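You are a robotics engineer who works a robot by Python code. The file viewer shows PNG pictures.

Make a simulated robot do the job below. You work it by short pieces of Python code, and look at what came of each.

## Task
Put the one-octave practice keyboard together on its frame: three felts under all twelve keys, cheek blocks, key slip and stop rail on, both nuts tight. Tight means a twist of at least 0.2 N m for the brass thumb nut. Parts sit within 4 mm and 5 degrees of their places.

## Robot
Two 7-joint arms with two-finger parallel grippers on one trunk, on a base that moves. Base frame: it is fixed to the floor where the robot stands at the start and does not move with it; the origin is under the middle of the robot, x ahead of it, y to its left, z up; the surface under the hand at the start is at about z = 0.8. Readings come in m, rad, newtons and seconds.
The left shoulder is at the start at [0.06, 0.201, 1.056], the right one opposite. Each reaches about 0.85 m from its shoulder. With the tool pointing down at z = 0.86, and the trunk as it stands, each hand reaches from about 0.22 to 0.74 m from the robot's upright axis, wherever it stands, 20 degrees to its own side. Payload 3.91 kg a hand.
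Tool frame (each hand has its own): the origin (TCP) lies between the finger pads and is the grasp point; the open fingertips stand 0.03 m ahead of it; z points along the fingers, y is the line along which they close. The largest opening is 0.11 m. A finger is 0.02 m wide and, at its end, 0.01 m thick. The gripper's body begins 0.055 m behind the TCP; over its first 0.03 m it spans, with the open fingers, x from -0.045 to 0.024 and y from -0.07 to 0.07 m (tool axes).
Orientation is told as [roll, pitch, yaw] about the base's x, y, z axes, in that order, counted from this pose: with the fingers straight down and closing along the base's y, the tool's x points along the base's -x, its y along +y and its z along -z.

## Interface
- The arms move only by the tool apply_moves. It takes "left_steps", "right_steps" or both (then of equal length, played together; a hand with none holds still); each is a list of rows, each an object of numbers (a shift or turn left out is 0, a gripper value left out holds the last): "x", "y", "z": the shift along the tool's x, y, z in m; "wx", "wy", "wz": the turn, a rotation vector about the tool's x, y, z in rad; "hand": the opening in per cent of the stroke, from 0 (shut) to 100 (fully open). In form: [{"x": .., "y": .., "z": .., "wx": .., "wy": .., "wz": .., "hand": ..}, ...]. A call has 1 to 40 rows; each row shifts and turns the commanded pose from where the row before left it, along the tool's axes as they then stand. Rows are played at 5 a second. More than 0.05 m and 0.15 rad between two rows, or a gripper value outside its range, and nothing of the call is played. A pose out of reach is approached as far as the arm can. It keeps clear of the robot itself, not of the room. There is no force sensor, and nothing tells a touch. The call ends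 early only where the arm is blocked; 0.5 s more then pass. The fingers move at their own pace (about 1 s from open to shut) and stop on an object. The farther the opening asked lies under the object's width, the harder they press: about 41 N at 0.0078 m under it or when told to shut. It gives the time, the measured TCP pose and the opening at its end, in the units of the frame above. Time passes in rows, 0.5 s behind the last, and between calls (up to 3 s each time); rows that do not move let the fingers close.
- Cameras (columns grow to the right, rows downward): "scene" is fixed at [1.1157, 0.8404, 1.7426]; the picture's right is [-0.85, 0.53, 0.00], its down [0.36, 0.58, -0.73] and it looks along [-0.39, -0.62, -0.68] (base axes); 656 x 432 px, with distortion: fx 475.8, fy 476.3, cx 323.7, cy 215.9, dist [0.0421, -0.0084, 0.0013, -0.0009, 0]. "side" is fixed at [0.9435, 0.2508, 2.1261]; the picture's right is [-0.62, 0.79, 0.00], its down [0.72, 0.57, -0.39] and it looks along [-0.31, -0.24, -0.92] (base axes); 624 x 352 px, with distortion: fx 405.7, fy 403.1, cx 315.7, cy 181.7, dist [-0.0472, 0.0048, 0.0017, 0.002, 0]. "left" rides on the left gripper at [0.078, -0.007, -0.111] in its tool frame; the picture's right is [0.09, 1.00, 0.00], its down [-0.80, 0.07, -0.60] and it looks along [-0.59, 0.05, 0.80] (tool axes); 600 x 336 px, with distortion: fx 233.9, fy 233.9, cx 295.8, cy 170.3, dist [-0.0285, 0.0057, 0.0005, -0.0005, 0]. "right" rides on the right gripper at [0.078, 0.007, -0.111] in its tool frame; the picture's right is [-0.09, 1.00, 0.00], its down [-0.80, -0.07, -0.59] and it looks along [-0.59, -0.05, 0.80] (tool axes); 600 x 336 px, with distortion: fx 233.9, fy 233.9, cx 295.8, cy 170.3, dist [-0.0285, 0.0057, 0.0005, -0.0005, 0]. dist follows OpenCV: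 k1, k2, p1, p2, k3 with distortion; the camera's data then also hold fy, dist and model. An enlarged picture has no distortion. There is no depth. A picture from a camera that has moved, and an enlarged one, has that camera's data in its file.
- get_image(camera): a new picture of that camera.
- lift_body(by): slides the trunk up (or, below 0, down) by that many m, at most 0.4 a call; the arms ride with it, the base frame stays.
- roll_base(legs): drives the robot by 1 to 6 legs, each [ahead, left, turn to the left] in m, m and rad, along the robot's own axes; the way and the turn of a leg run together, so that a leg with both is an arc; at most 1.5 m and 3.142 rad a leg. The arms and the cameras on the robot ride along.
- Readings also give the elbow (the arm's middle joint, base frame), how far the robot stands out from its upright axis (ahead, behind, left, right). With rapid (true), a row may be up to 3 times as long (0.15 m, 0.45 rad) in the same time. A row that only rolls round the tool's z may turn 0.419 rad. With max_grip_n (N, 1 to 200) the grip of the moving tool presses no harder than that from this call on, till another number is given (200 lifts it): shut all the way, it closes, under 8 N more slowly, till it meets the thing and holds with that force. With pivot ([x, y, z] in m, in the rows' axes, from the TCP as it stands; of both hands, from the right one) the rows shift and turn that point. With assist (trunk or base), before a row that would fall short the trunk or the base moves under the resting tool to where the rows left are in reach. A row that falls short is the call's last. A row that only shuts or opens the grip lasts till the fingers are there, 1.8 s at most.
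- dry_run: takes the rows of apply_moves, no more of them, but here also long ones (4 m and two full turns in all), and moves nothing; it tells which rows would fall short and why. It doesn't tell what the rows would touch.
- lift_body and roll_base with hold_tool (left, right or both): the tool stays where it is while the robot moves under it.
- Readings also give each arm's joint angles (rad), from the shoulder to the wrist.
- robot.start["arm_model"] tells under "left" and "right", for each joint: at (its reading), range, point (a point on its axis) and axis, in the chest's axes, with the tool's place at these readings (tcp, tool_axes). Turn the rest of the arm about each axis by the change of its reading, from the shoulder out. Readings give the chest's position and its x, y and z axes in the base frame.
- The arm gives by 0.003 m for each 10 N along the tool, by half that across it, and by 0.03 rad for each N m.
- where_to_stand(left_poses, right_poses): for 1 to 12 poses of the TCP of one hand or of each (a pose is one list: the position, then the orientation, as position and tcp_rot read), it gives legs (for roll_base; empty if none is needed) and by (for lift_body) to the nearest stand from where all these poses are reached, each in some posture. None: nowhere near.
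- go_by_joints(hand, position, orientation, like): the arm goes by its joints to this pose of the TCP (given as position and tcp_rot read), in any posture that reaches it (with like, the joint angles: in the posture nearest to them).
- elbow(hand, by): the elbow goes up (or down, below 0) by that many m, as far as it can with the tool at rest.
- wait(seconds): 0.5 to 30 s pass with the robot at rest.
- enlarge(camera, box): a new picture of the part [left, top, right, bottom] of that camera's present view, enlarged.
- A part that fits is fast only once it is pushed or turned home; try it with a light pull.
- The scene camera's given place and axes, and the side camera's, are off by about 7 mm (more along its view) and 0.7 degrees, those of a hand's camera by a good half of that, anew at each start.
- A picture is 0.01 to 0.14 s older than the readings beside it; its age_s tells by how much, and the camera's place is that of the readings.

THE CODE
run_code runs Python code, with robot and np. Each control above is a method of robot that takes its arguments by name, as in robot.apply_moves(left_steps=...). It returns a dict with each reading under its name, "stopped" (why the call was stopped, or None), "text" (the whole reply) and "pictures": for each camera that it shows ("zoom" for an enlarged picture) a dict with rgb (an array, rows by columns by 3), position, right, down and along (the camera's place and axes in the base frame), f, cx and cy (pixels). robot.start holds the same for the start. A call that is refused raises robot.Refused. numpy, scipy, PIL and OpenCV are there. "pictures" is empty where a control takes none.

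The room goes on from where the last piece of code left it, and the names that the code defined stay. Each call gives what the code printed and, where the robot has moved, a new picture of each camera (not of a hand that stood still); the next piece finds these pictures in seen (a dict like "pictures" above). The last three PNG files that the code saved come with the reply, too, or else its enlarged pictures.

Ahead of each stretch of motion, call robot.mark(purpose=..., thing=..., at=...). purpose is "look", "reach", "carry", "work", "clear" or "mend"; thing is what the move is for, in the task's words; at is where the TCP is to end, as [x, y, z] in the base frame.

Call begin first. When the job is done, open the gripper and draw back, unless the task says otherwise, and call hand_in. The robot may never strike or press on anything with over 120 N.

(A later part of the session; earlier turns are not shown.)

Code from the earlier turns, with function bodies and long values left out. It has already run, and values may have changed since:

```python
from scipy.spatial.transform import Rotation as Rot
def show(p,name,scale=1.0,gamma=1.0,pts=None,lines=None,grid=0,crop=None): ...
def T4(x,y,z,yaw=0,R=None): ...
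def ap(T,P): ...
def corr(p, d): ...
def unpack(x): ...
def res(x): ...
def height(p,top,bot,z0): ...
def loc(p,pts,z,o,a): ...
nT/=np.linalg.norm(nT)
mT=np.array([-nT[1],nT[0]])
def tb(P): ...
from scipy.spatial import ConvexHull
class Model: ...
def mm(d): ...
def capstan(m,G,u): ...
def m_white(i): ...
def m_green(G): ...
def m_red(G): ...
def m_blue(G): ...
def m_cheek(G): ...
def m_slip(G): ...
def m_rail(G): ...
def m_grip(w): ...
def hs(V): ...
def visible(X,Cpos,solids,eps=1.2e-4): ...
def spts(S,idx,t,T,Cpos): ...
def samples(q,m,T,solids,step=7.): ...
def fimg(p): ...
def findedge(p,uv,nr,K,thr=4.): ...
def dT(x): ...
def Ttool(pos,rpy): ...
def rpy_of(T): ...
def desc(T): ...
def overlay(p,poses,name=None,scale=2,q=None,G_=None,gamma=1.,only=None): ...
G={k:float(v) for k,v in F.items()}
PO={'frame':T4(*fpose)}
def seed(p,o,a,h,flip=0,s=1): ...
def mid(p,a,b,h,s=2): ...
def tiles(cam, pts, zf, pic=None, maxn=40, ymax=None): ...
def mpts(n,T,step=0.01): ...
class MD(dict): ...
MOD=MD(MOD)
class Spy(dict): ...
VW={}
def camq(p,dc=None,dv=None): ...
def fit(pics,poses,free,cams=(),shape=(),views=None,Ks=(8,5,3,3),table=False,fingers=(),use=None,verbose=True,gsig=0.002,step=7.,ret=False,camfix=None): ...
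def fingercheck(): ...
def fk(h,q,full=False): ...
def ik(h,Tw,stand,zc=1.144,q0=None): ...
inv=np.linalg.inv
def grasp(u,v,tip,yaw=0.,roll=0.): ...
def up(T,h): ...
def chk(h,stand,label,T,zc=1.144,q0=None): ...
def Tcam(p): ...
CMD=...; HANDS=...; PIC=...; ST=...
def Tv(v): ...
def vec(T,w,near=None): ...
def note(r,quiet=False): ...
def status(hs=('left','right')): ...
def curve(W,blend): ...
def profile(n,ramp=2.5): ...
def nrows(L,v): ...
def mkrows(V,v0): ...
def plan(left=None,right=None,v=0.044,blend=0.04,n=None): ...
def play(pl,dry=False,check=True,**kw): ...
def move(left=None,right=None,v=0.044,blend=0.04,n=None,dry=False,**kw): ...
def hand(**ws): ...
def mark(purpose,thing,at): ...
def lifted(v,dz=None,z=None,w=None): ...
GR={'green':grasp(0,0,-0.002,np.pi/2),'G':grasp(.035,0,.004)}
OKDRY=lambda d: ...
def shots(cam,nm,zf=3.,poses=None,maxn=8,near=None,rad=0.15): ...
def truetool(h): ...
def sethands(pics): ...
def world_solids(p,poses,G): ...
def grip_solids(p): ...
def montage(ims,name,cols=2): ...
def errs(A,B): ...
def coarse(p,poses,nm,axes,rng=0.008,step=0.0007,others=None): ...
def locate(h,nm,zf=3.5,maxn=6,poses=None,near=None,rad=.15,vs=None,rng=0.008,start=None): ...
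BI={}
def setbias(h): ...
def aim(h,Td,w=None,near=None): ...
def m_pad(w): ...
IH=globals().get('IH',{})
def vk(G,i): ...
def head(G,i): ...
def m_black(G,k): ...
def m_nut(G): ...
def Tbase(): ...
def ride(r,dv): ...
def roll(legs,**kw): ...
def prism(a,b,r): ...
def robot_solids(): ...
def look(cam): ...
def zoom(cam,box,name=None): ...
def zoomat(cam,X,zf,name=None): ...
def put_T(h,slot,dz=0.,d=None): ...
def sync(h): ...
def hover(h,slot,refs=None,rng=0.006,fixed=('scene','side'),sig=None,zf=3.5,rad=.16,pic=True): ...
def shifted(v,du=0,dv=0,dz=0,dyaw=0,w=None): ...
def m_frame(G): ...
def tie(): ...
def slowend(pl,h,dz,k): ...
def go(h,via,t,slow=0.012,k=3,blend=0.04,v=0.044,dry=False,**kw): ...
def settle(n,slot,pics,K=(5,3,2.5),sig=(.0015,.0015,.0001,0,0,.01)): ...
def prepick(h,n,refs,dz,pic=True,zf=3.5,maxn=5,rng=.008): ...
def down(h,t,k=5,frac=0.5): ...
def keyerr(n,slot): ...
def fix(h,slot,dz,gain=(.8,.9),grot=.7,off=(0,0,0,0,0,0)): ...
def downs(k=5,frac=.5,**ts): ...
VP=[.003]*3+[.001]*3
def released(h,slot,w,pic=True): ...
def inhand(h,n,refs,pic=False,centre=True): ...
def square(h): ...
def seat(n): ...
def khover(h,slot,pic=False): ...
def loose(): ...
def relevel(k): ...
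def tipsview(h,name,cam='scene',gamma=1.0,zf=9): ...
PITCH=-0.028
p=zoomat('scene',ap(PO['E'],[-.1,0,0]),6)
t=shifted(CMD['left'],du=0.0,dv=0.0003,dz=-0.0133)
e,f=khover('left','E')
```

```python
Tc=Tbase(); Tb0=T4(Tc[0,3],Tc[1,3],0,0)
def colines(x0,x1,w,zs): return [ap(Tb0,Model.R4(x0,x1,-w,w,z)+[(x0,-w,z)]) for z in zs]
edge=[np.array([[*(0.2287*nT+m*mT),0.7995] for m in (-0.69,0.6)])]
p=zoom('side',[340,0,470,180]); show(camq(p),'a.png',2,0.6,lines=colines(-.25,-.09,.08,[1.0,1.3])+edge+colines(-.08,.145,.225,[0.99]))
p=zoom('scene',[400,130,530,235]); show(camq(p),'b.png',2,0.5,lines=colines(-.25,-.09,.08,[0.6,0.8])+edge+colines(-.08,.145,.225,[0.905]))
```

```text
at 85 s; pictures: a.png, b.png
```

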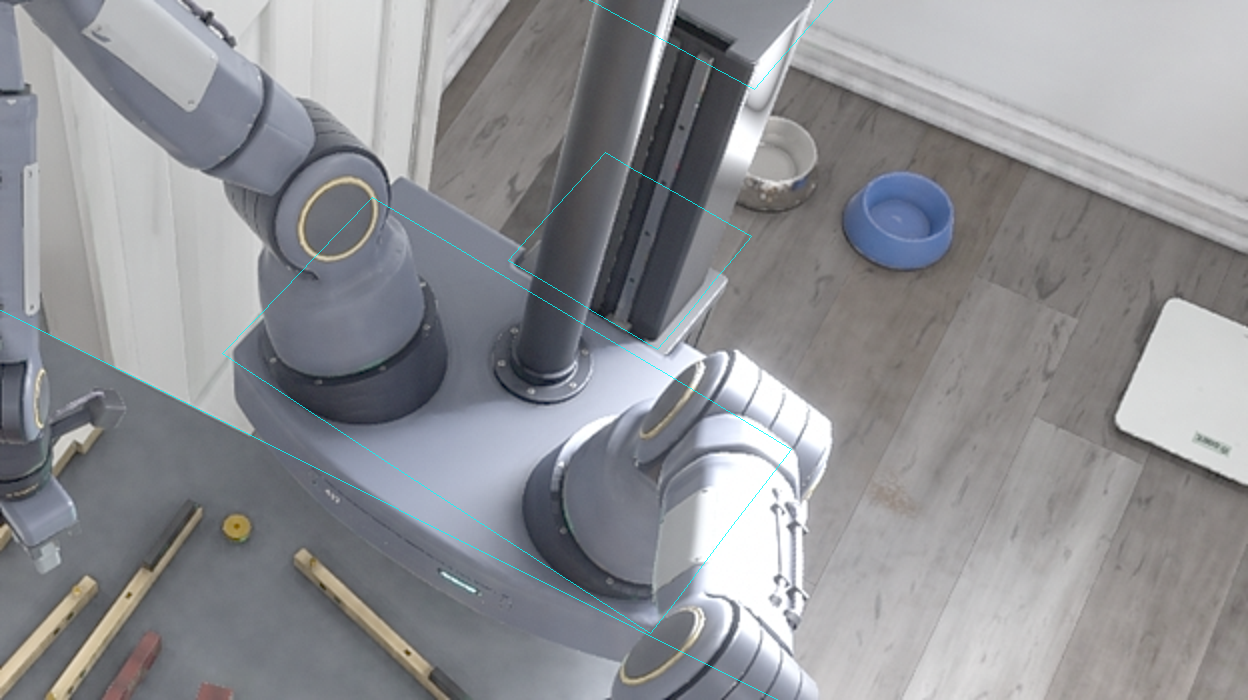

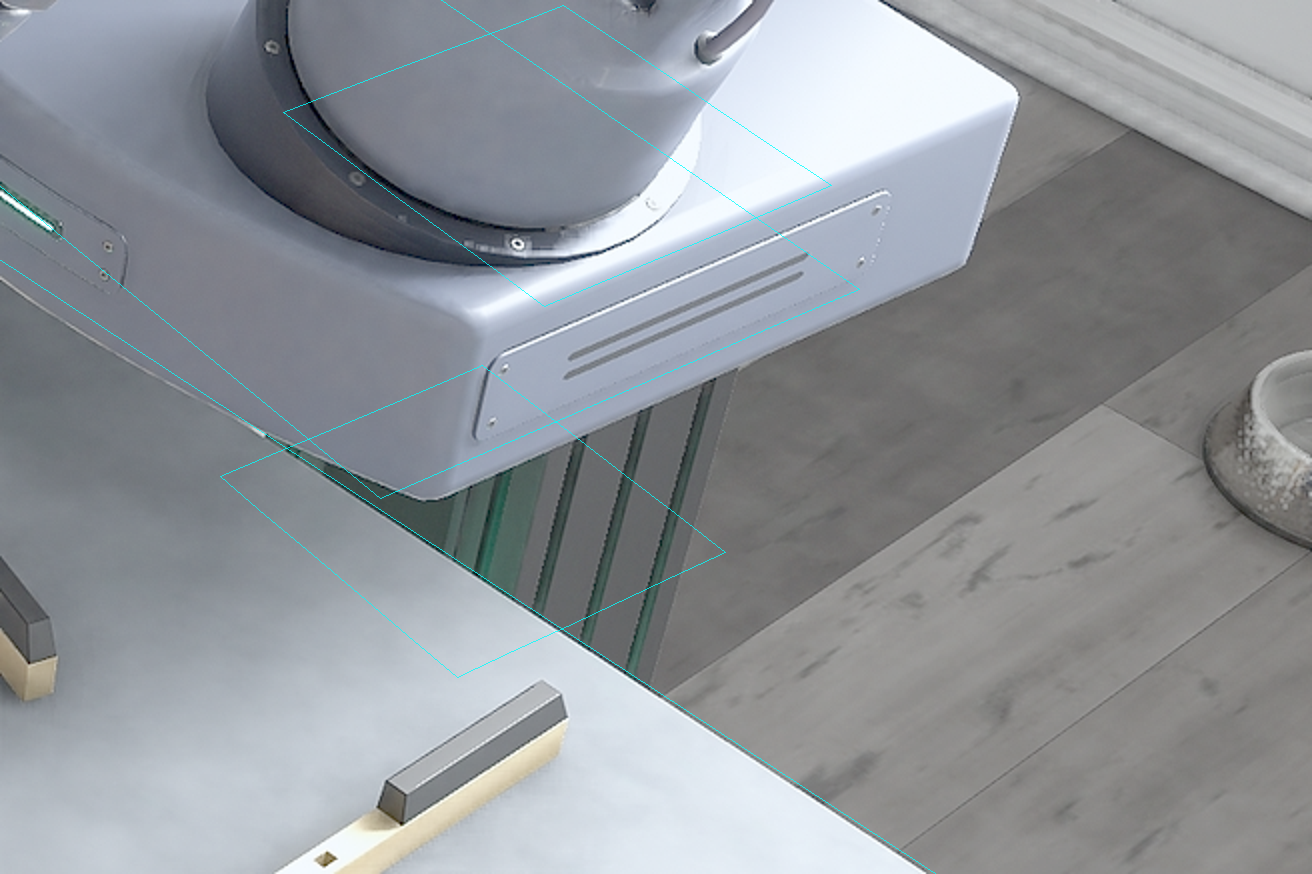

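```python
lib=r'''
def leg_to(x,y,th):
    c=ST['chest position']; a=ST['chest axes'][0]; th0=np.arctan2(a[1],a[0]); d=Rot.from_euler('z',-th0).as_matrix()[:2,:2]@[x-c[0],y-c[1]]; w=th-th0
    V=np.eye(2) if abs(w)<1e-4 else np.array([[np.sin(w),-(1-np.cos(w))],[1-np.cos(w),np.sin(w)]])/w
    return [round(float(v),4) for v in (*np.linalg.solve(V,d),w)]
'''
open('lib19.py','w').write(lib); exec(lib)
t=np.array([0.60,0.14,0.975,0,0,0.1,0.026]); mark('clear','key E',t)
move(left=[lifted(CMD['left'],z=0.95),t],blend=0.03)
S2=(0.254,-0.188,np.radians(47)); leg=leg_to(*S2); print(leg)
mark('reach','key A',PO['A'][:3,3]+[0.035,0,0.06])
r=roll([leg]); print(r['text']); status()
```

```text
[0.032, -0.1371, 0.8203]
t: 89.5
left_position: [0.3837, 0.2815, 0.9747]
left_tcp_rot: [0.005, -0.005, 0.932]
left_grip_width: 0.0259
left_joint angles: [0.208, 0.578, 0.246, 1.915, -0.719, 0.796, 0.649]
left_elbow: [0.1634, 0.2132, 1.3978]
right_position: [0.6928, -0.0774, 0.9632]
right_tcp_rot: [0.0, 0.005, 0.54]
right_grip_width: 0.0265
right_joint angles: [0.422, 0.494, 0.358, 2.103, -0.836, 0.723, 0.869]
right_elbow: [0.6611, -0.2842, 1.4019]
trunk travel left (down, up): [-0.59, 0.0]
robot x, y, heading: [0.2528, -0.1906, 0.833]
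stands out: [0.491, 0.287, 0.406, 0.439]
chest position: [0.2526, -0.1863, 1.1448]
chest axes: [[0.6743, 0.7385, -0.0019], [-0.7385, 0.6743, 0.0001], [0.0014, 0.0013, 1.0]]
left at [ 0.3837  0.2815  0.9747  0.005  -0.005   0.932   0.0259] minus cmd (mm,mrad) [ 3.8  4.8 -0.3  5.  -5.   1.2] q [0.208, 0.578, 0.246, 1.915, -0.719, 0.796, 0.649] elbow [0.1634, 0.2132, 1.3978]
right at [ 0.6928 -0.0774  0.9632  0.      0.005   0.54    0.0265] minus cmd (mm,mrad) [-0.4 -0.2  3.2  0.   5.   9.2] q [0.422, 0.494, 0.358, 2.103, -0.836, 0.723, 0.869] elbow [0.6611, -0.2842, 1.4019]
t 89.5 chest [0.2526, -0.1863, 1.1448] base [0.2528, -0.1906, 0.833]
at 89 s; pictures: scene, right, left, side
```

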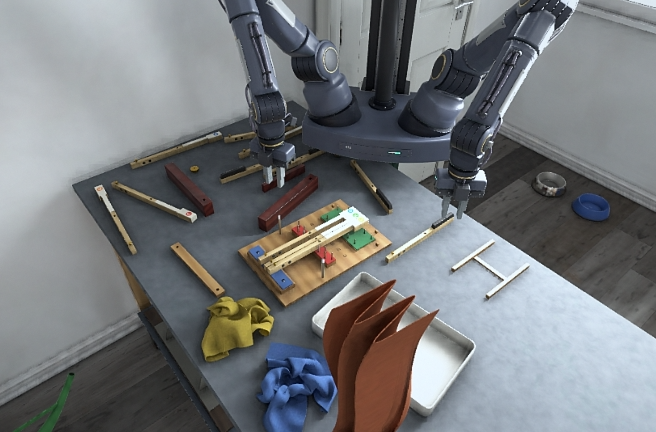

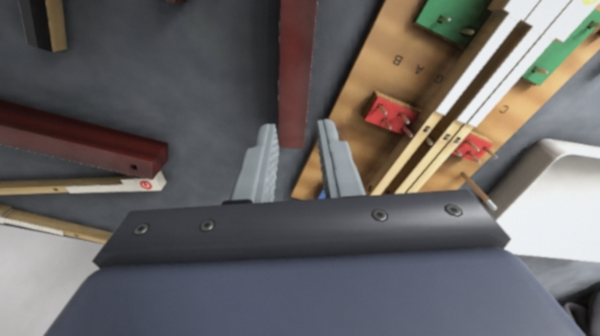

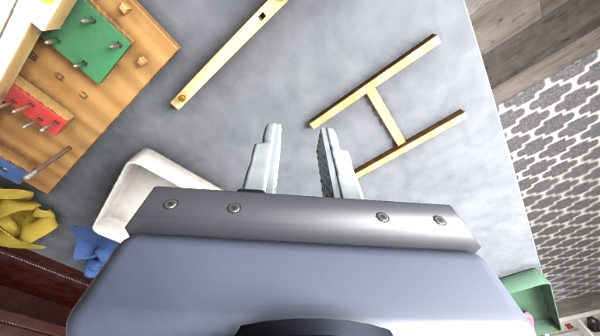

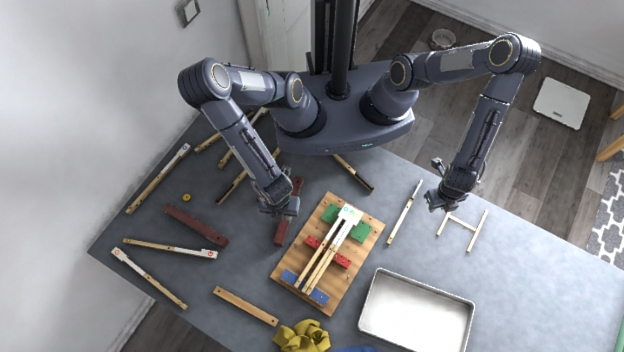

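```python
def rebias(h):
    BI[h]=(vec(HANDS[h][0],0,CMD[h][5])-CMD[h])[:6]; print(h,'bias from the reading',np.round(BI[h]*1000,1))
GR['A']=grasp(.033,0,.0065,roll=-0.15)
Tw=up(PO['A']@GR['A'],0.027); print('m of tips, body, wrist',tb(ap(Tw,[[0,0,.03],[0,-.06,-.055],[0,0,-.205]]))[:,1])
stand=(0.2526,-0.1863,0.8308); q=chk('right',stand,'A',Tw,q0=ST['right_joint angles'])
BI['right']=np.array([-1,0.5,2.5,0,5,6])*1e-3
t=aim('right',Tw,0.028); mark('reach','key A',t)
go('right',[shifted(lifted(t,z=0.935),dv=0.01)],t,v=0.04); status(['right']); print('elbow m',tb(np.array(ST['right_elbow'])))
T_=prepick('right','A',['nut2','cheek2','C'],0.027)
p=zoomat('side',HANDS['right'][0][:3,3]+[0,0,.12],3); show(p,'b.png',2)
```

```text
m of tips, body, wrist [-0.6566 -0.7032 -0.6216]
right A            err 0.000 dist 0.496 yaw    4 q [ 1.52  0.72  0.27  1.46 -0.65  0.65 -0.1 ] elbow [ 0.67 -0.47  1.31]
right at [ 0.8643 -0.5427  0.862  -0.15    0.002   0.067   0.028 ] minus cmd (mm,mrad) [ 3.9  1.5  1.8 -0.   7.   5.2] q [1.422, 0.707, 0.133, 1.452, -0.513, 0.618, -0.194] elbow [0.6792, -0.4507, 1.3139]
t 94.2 chest [0.2529, -0.1878, 1.1451] base [0.2528, -0.1905, 0.833]
elbow m [[ 0.6139 -0.5363]]
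ri/A n468 m0.26  ri/cheek2 n104 m0.22  ri/nut2 n115 m0.60
part moved [-0.22 -0.1   0.01  0.    0.   -2.42] tool vs wanted [-3.26  2.05  0.72  1.77  1.19 -1.89] true-cmd [ 1.9  2.4  1.5 -1.8  6.5  5.3]
at 94 s; pictures: scene, right, side, a.png, b.png
```

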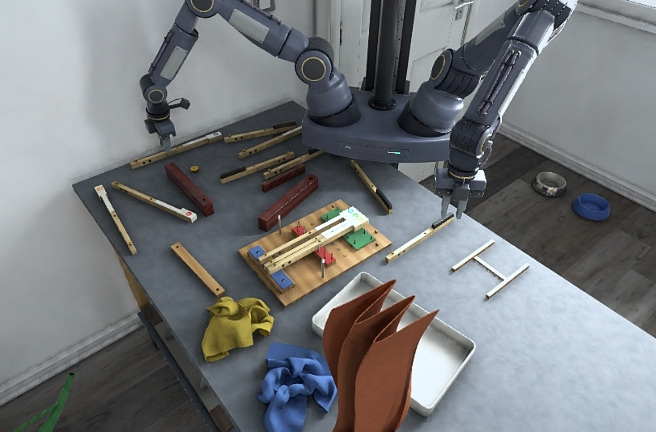

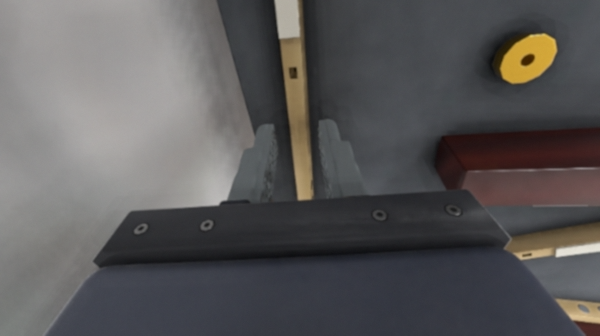

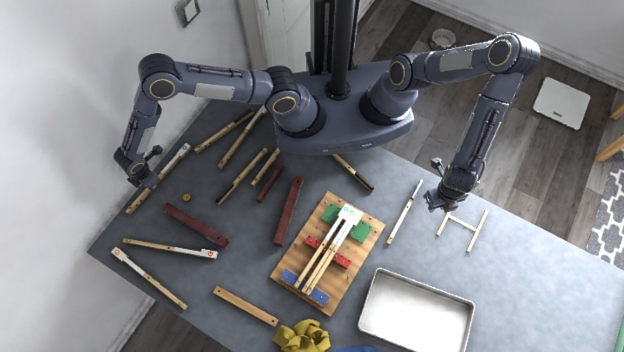

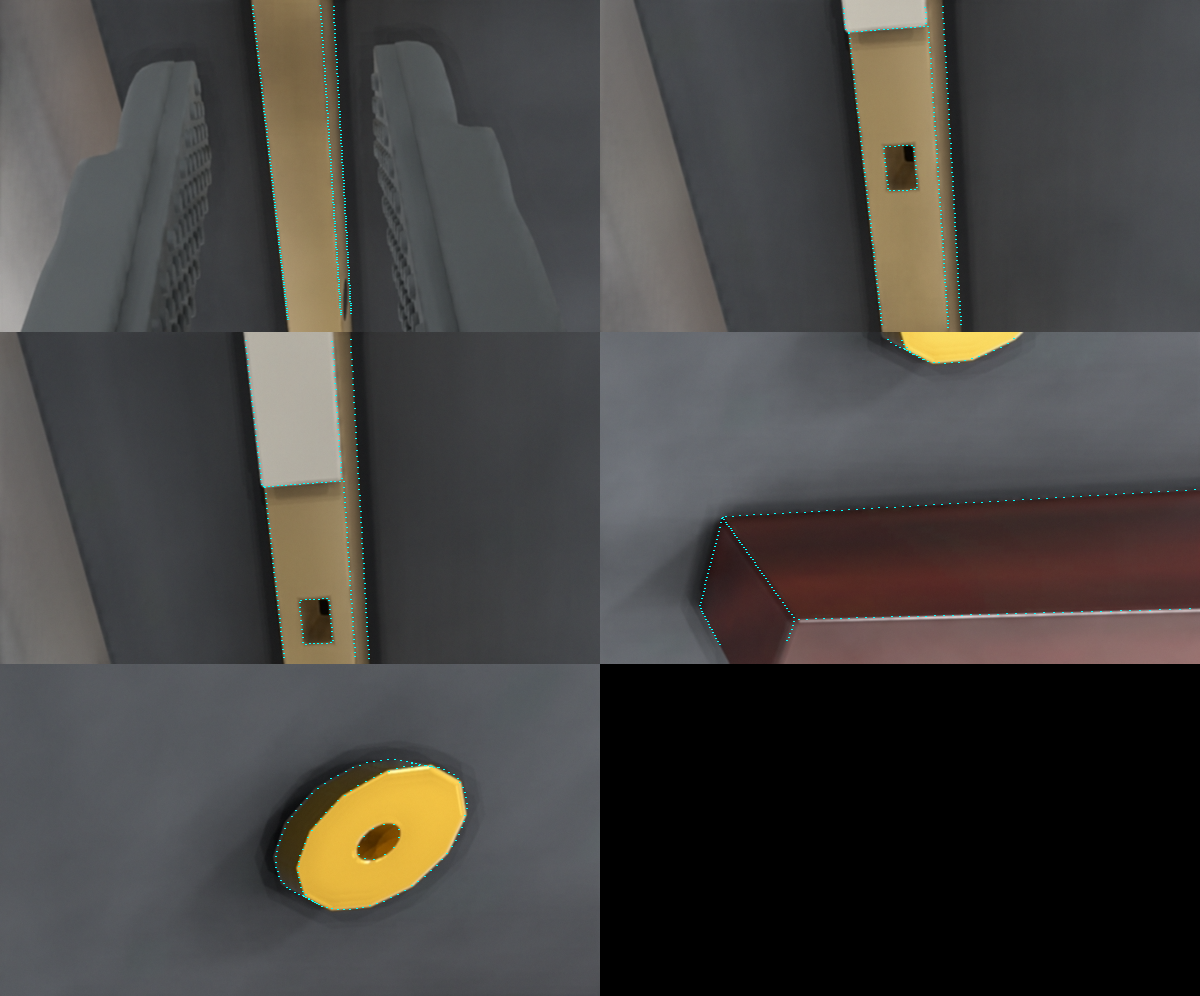

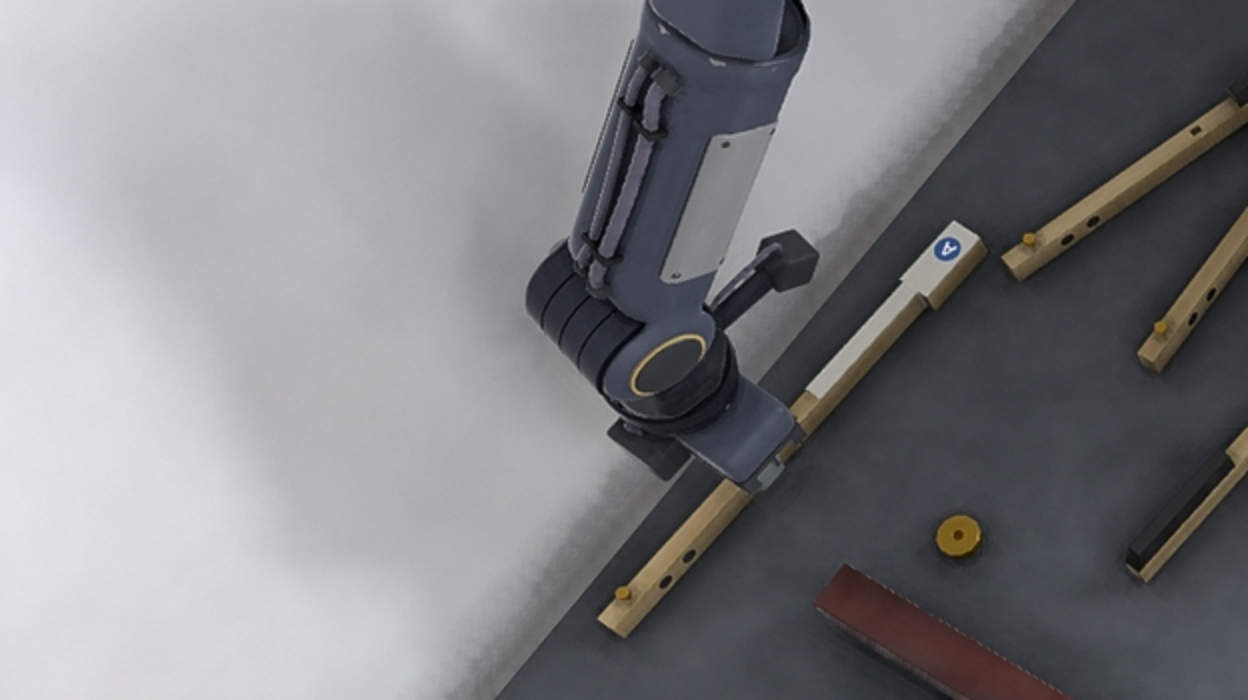

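```python
import os
PIC.clear() if False else None
show(look('scene'),'a.png',2); show(look('side'),'b.png',2); overlay(look('right'),PO,scale=2).save('c.png'); status()
```

```text
left at [ 0.3827  0.2812  0.9742  0.005  -0.005   0.932   0.0259] minus cmd (mm,mrad) [ 2.8  4.5 -0.8  5.  -5.   1.2] q [0.208, 0.579, 0.248, 1.913, -0.717, 0.798, 0.648] elbow [0.1634, 0.2132, 1.3978]
right at [ 0.8654 -0.5442  0.8613 -0.1511  0.0017  0.0664  0.028 ] minus cmd (mm,mrad) [ 5.  -0.1  1.1 -1.1  6.7  4.6] q [1.422, 0.707, 0.133, 1.452, -0.513, 0.618, -0.194] elbow [0.6792, -0.4507, 1.3139]
t 94.2 chest [0.2529, -0.1878, 1.1451] base [0.2528, -0.1905, 0.833]
at 94 s; pictures: a.png, b.png, c.png
```

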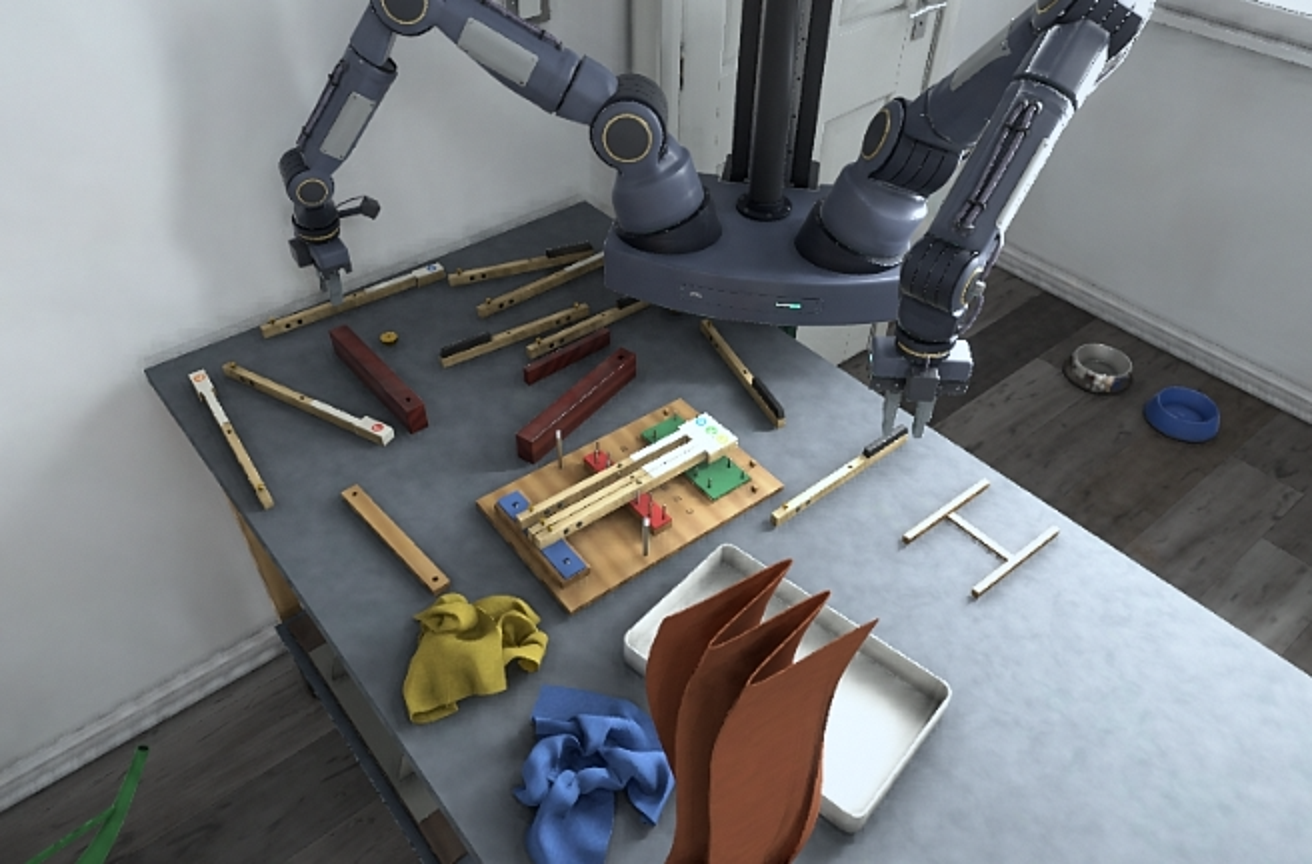

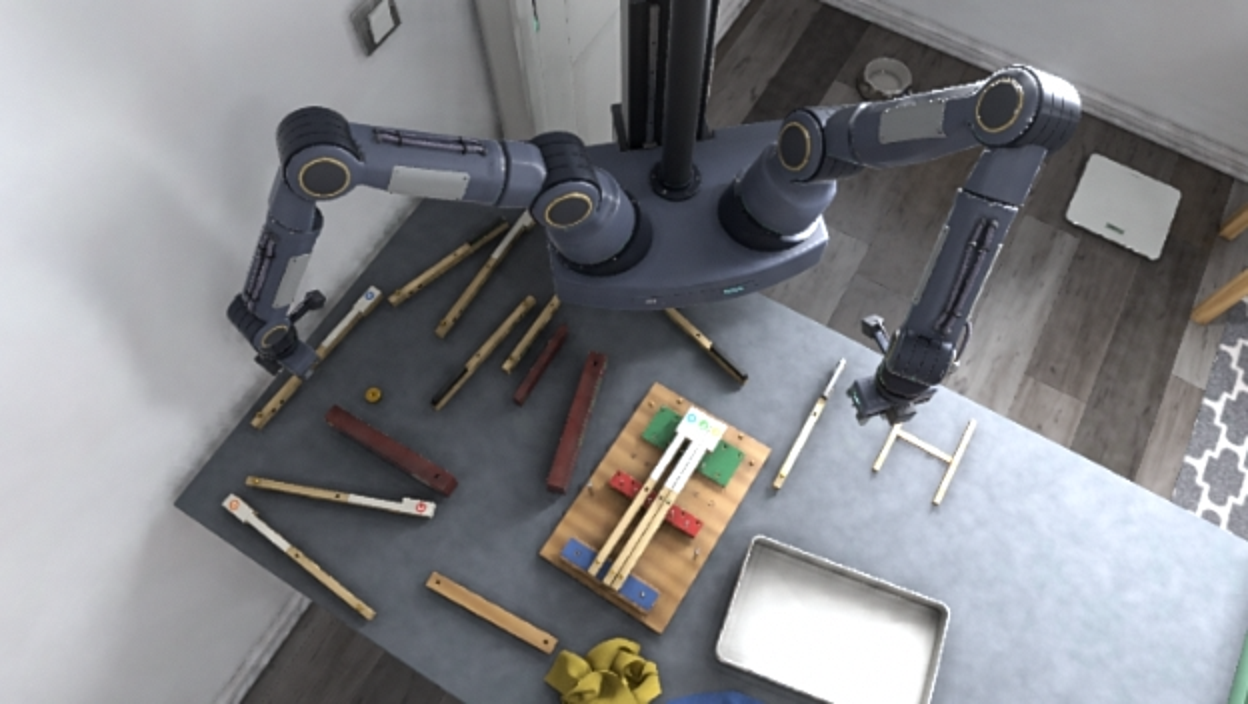

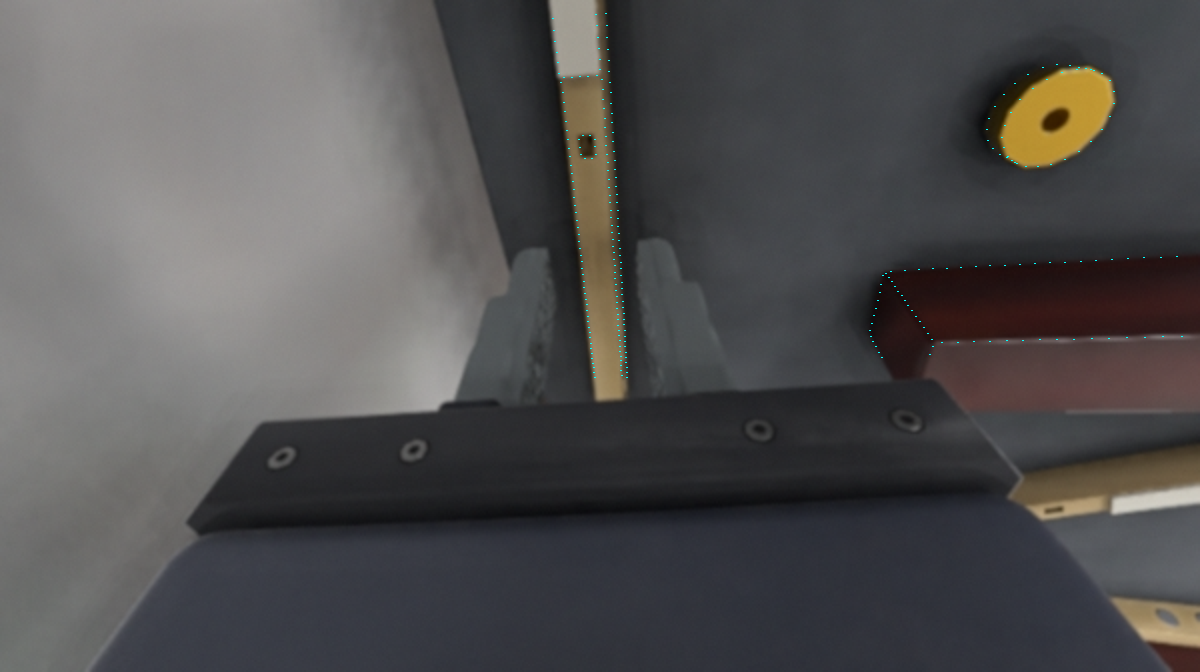

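```python
t=aim('right',PO['A']@GR['A']); print(t, CMD['right'])
print('wall clearance of body corner', [np.round(tb(ap(PO['A']@GR['A'],[x,-.07,z]))[0],3) for x in(-.045,.024) for z in (-.055,-.085)])
mark('reach','key A',t)
down('right',t); status(('right',))
T=prepick('right','A',['nut2','cheek2'],0.,rng=.003)
tipsview('right','b.png')
```

```text
[ 0.8572 -0.5463  0.8342 -0.1482 -0.0065  0.0601  0.028 ] [ 0.8604 -0.5442  0.8602 -0.15   -0.005   0.0618  0.028 ]
wall clearance of body corner [array([ 0.821, -0.716]), array([ 0.821, -0.712]), array([ 0.752, -0.712]), array([ 0.752, -0.707])]
right at [ 0.8607 -0.5461  0.8371 -0.15    0.002   0.067   0.028 ] minus cmd (mm,mrad) [ 3.5  0.2  2.9 -1.8  8.5  6.9] q [1.421, 0.764, 0.113, 1.435, -0.524, 0.576, -0.187] elbow [0.6854, -0.4544, 1.2955]
t 95.6 chest [0.2529, -0.1878, 1.1451] base [0.2528, -0.1905, 0.833]
ri/A n455 m0.27  ri/cheek2 n46 m0.28  ri/nut2 n95 m0.77
part moved [-0.09  0.06  0.    0.    0.   -0.32] tool vs wanted [-0.57 -0.67 -0.82  0.65  4.48 -2.18] true-cmd [ 2.4  2.   2.4 -2.4 11.2  6.4]
at 96 s; pictures: scene, right, side, a.png, b.png
```

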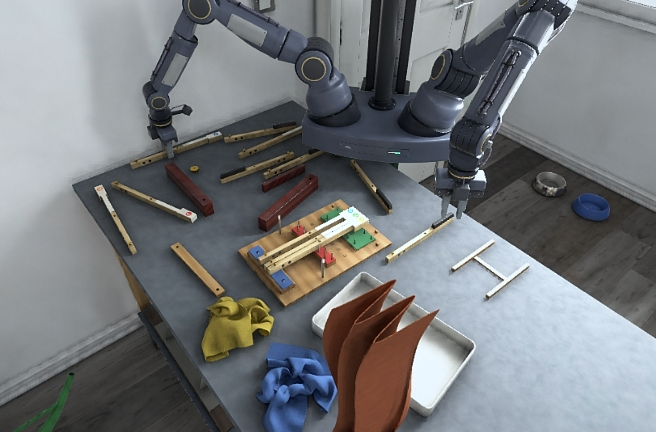

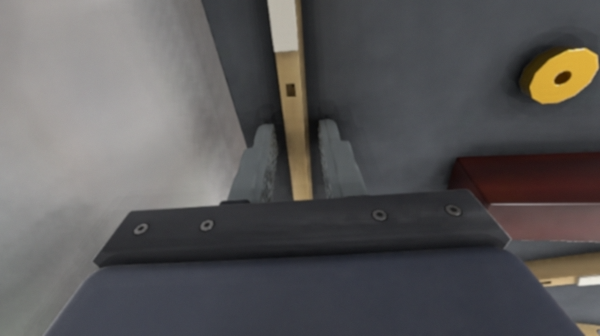

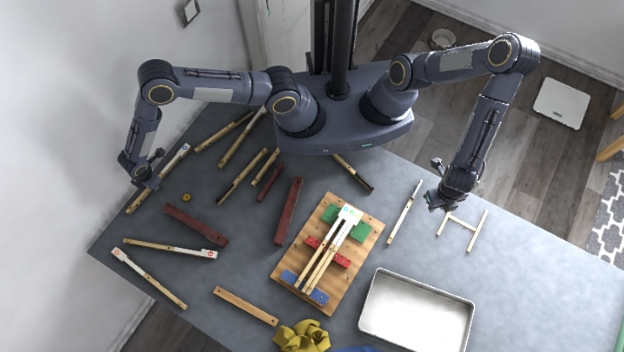

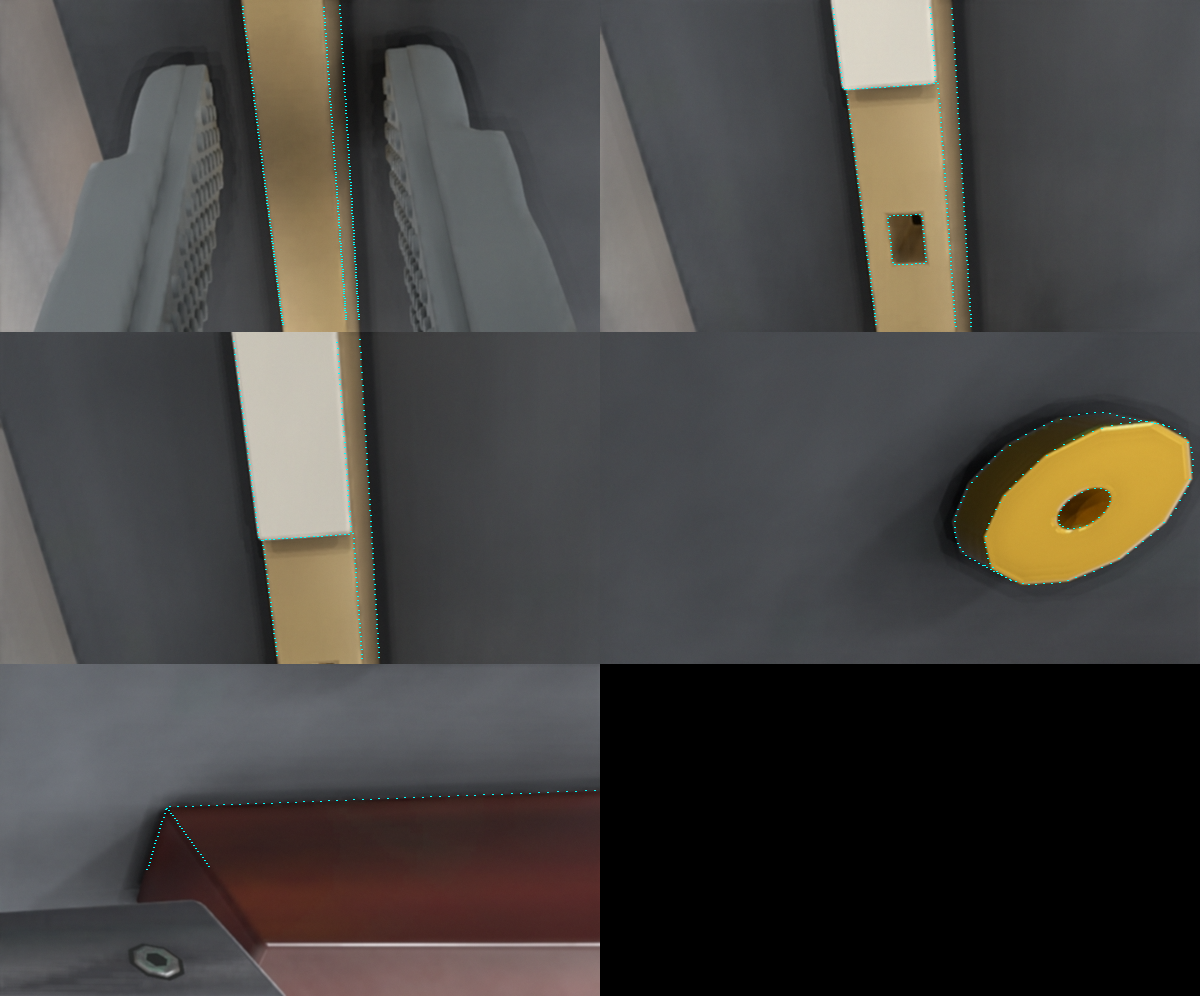

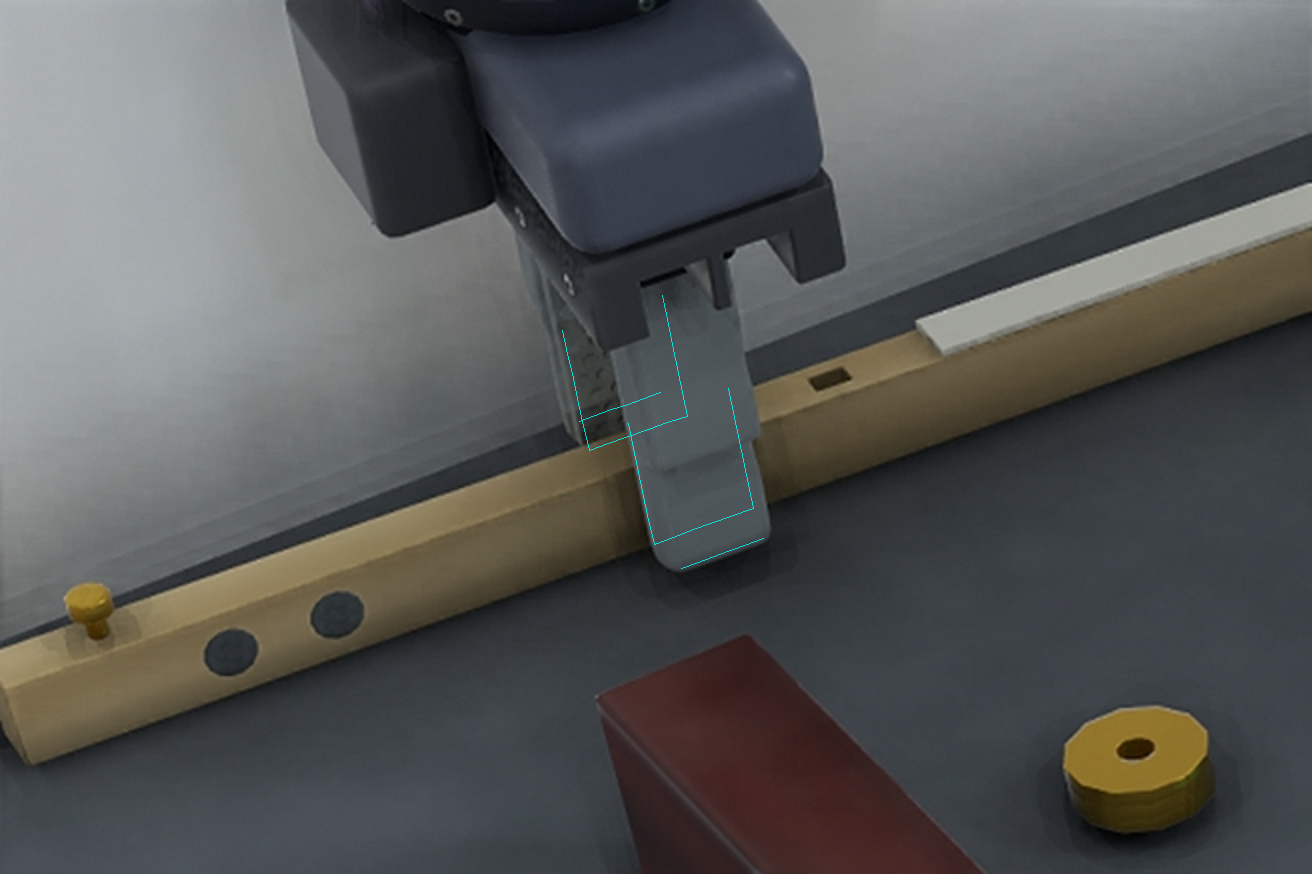

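```python
hand(right=0.0,max_grip_n=35); status(('right',))
GR['A']=grasp(.033,0,.0065)
def rolled_inhand(h,n,refs):
    b=look(h); VW[b['view']]=np.zeros(6); nm=refs+[n]
    Tt=Tv(CMD[h][:6]+BI[h]); VW[b['view']][:3]=Tt[:3,3]-b['hands'][h][0][:3,3]
    PO[n]=Tt@inv(GR[n])
    fr={n:[.002,.001,.002,.02,.01,.01]}
    if refs: fit([b],PO,{},views=VP,Ks=(2.5,2,1.5),step=4,use=refs,verbose=False)
    fit([b],PO,fr,views=VP,Ks=(2.5,2,1.5),step=4,use=nm,verbose=False)
    T=(shots(h,refs,3.,maxn=2) if refs else [])+shots(h,[n],4.5,maxn=4)+shots('scene',[n],6,maxn=2)+shots('side',[n],6,maxn=2)
    o=fit(T,PO,fr,views=VP,Ks=(6,4,3,2.5),use=nm)
    IH[h]=(n,inv(truetool(h))@PO[n]); setbias(h)
    print(h,n,'grip',HANDS[h][1],'tool vs planned grasp',errs(truetool(h),PO[n]@GR[n]),'true-cmd',np.round(BI[h]*1000,1),'part',desc(PO[n]))
    montage([overlay(p,PO,scale=1) for p in T],'c.png')
rolled_inhand('right','A',['nut2','cheek2'])
```

```text
right at [ 0.8607 -0.5459  0.8373 -0.147  -0.007   0.072   0.0111] minus cmd (mm,mrad) [ 3.5  0.4  3.1  1.2 -0.5 11.9] q [1.424, 0.761, 0.117, 1.442, -0.522, 0.564, -0.19] elbow [0.6853, -0.4576, 1.2947]
t 96.8 chest [0.2529, -0.1879, 1.1451] base [0.2528, -0.1905, 0.833]
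ri/A n408 m0.48  ri/cheek2 n48 m0.22  ri/nut2 n94 m0.74  sc/A n234 m0.17  sc/cheek2 n108 m0.26  sc/nut2 n42 m0.26  si/A n205 m0.28  si/cheek2 n75 m0.35  si/nut2 n51 m0.28
right A grip 0.0111 tool vs planned grasp [ -0.67   0.23   0.5    7.66 -10.21   0.83] true-cmd [2.7 2.4 2.4 0.1 1.1 8.7] part [ 0.8266 -0.5515  0.8011 -0.1405  0.0049  0.0682]
at 97 s; pictures: scene, right, side
```

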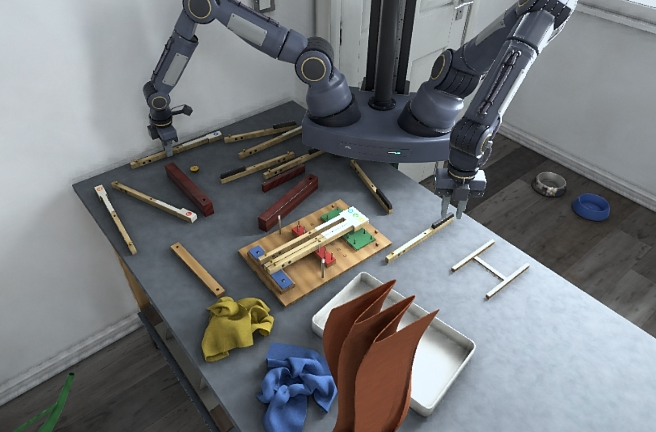

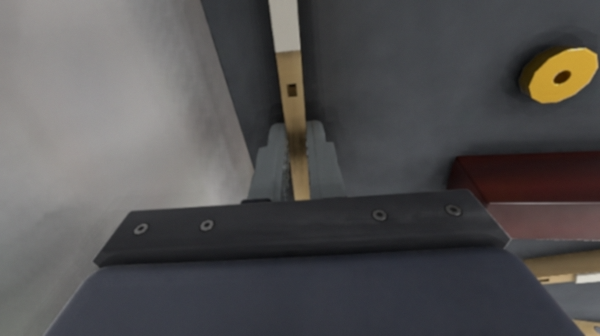

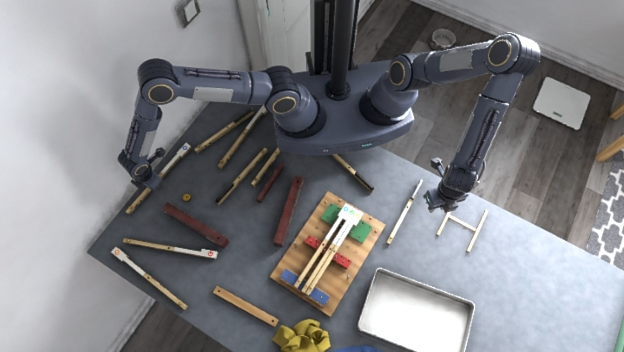

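```python
src='''
def edgepts(V,step=.006):
    V=np.asarray(V,float); H=ConvexHull(V); P=[V]
    for s in H.simplices:
        for a,b in ((0,1),(1,2),(2,0)):
            A,B=V[s[a]],V[s[b]]; P.append(np.linspace(A,B,max(2,int(np.linalg.norm(B-A)/step)+1)))
    return np.unique(np.round(np.concatenate(P),5),axis=0)
def gripbody(w):
    m=Model()
    for s in (1,-1):
        a,b=sorted((s*(w/2),s*(w/2+.0105))); m.occ(-.0105,.0105,a,b,-.005,.030)
        a,b=sorted((s*(w/2),s*(w/2+.017))); m.occ(-.012,.012,a,b,-.06,.012)
    m.occ(-.045,.0255,-.072,.072,-.12,-.055); m.occ(.02,.105,-.035,.035,-.15,-.09)
    return m.sol
def clearance(pl,h,skip=(),upto=None,sub=3):
    "smallest gaps (mm) of the held part and of the gripper to everything else along a plan"
    V=np.r_[[CMD[h]],pl[h]]; V=np.concatenate([np.linspace(a,b,sub,endpoint=False) for a,b in zip(V[:-1],V[1:])]+[V[-1:]])
    held=IH[h][0] if h in IH else None; O=[]
    for n,T in PO.items():
        if n==held or n in skip: continue
        O+=[(n,hs(ap(T,S))) for S in MOD[n](G).sol]
    Tc=Tbase(); O.append(('chest',hs(ap(Tc,Model.R4(-.11,.19,-.235,.235,-.24)+Model.R4(-.11,.19,-.235,.235,-.10)))))
    O.append(('wall',np.array([[mT[0],mT[1],0,0.735]]))); O.append(('table',np.array([[0,0,1,-.7995]])))
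    g='left' if h=='right' else 'right'
    if g not in pl: O+=[('other hand',hs(ap(HANDS[g][0],S))) for S in gripbody(HANDS[g][1])]
    Pp=np.concatenate([edgepts(ap(IH[h][1],S)) for S in MOD[held](G).sol]) if held else None; out={}; cache={}
    for i,v in enumerate(V):
        T=Tv(v[:6]+BI[h]); w=HANDS[h][1] if held else v[6]; k=round(w,3)
        if k not in cache: cache[k]=np.concatenate([edgepts(S) for S in gripbody(w)])
        for who,P in (('part',Pp),('hand',cache[k])):
            if P is None: continue
            X=ap(T,P)
            for n,E in O:
                d=(X@E[:,:3].T+E[:,3]).max(1).min()
                if d<out.get((who,n),(9,))[0]: out[(who,n)]=(d,i/sub)
    print(len(pl[h]),'rows; gaps:','; '.join('%s-%s %.1f @%.1f'%(a,b,d*1000,i) for (a,b),(d,i) in sorted(out.items(),key=lambda x:x[1][0]) if d<.03))
def goplan(h,via,t,slow=0.012,k=3,blend=0.04,v=0.044):
    return slowend(plan(**{h:list(via)+[lifted(t,slow)]},blend=blend,v=v),h,slow,k)
'''
open('lib20.py','w').write(src); exec(src)
square('right')
BIold=BI['right'].copy(); BI['right']=np.array([2.0,2.0,2.2,-1,8,5])*1e-3
t=aim('right',put_T('right','A',0.031)); print(t)
a=lifted(CMD['right'],0.05); a[1]+=0.008
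b=np.array(t); b[:3]=[0.85,-0.25,0.945]
c=lifted(t,z=0.945)
a2=a.copy(); a2[2]=0.93; a2[1]+=0.03
pl=goplan('right',[a2,b,c],t,blend=[.04,.12,.03])
clearance(pl,'right'); play(pl,dry=True)
chk('right',(0.2529,-0.1879,0.832),'A',Tv(t),q0=ST['right_joint angles'])
```

```text
[ 0.6993  0.039   0.8941  0.001  -0.0182  0.0894  0.    ]
22 rows; gaps: part-table -1.1 @0.0; hand-table 4.8 @0.0; part-frame 8.6 @22.0; part-k5 10.3 @1.3; part-G 11.7 @22.0; hand-frame 14.5 @22.0; hand-wall 16.3 @0.0; hand-G 19.4 @22.0; part-F 24.5 @19.0
22 rows; every row is in reach
right A            err 0.000 dist 0.410 yaw    5 q [ 0.14  0.87  0.21  1.78 -0.89  0.7   1.49] elbow [ 0.69 -0.16  1.34]
at 97 s; pictures: scene, side
```

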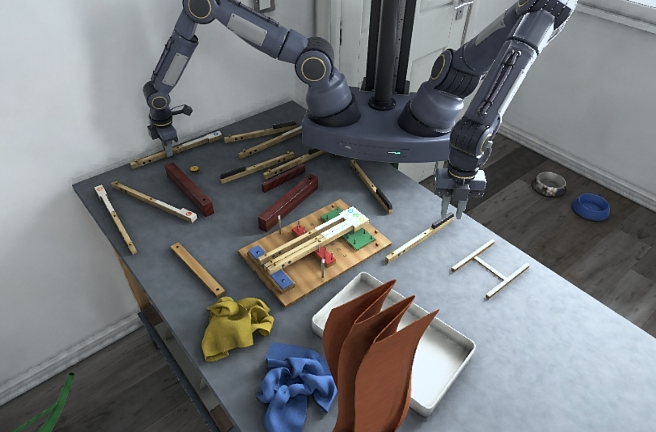

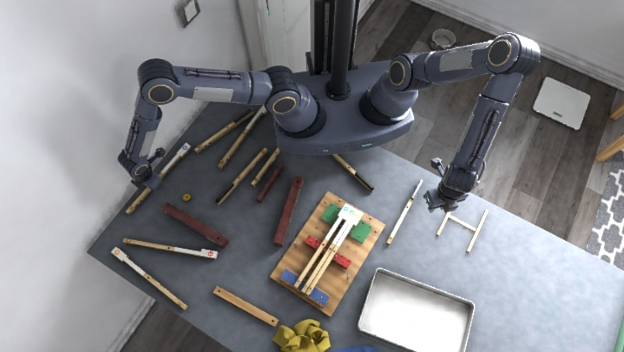

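```python
a2[1]=CMD['right'][1]+0.02
pl=goplan('right',[a2,b,c],t,blend=[.04,.12,.03])
mark('carry','key A',aim('right',put_T('right','A',0)))
play(pl); status(('right',))
e,f=khover('right','A',pic=True)
```

```text
right at [ 0.6965  0.0397  0.8968 -0.     -0.017   0.098   0.0111] minus cmd (mm,mrad) [-2.8  0.7  2.7 -1.   1.2  8.6] q [0.065, 0.85, 0.124, 1.794, -0.799, 0.656, 1.428] elbow [0.6807, -0.1532, 1.3499]
t 102.1 chest [0.2521, -0.1853, 1.1456] base [0.2528, -0.1905, 0.833]
from grip   [-5.77 -0.97 30.81  1.65 -2.24  3.86]
fixed cams  [-6.12 -0.77 30.7   1.61 -3.64  3.77]
ri/A n638 m0.27  ri/E n292 m0.33  ri/F n527 m0.30  ri/G n707 m0.37  ri/frame n1403 m0.47  ri/red n672 m0.59  sc/A n370 m0.29  sc/E n339 m0.20  sc/F n284 m0.22  sc/G n405 m0.30  sc/blue n51 m0.25  sc/frame n353 m0.34  sc/green n111 m0.49  sc/red n111 m0.75  si/A n114 m0.37  si/E n210 m0.75  si/F n169 m0.28  si/G n158 m0.21  si/blue n93 m0.25  si/frame n343 m0.38  si/green n28 m0.32  si/red n51 m0.34
width seen 11.94
joint       [-6.21 -0.86 30.58  1.66 -4.14  4.47] sd [0.03 0.02 0.07 0.29 0.72 0.37]
slip in grip [-0.3   0.09 -0.21  0.6   0.79  1.29]
true-cmd [-4.   0.5  2.2  0.1  3.1  8.2] tool in part [ 0.0339 -0.0001  0.0362 -3.141   0.011   3.1395]
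A hole [-6.21 -0.86 30.58] front pin [-6.2  -1.47 30.01] tail [-6.21 -0.19 31.2 ] rot [ 1.66 -4.14  4.47]
at 102 s; pictures: scene, right, side, a.png, b.png
```

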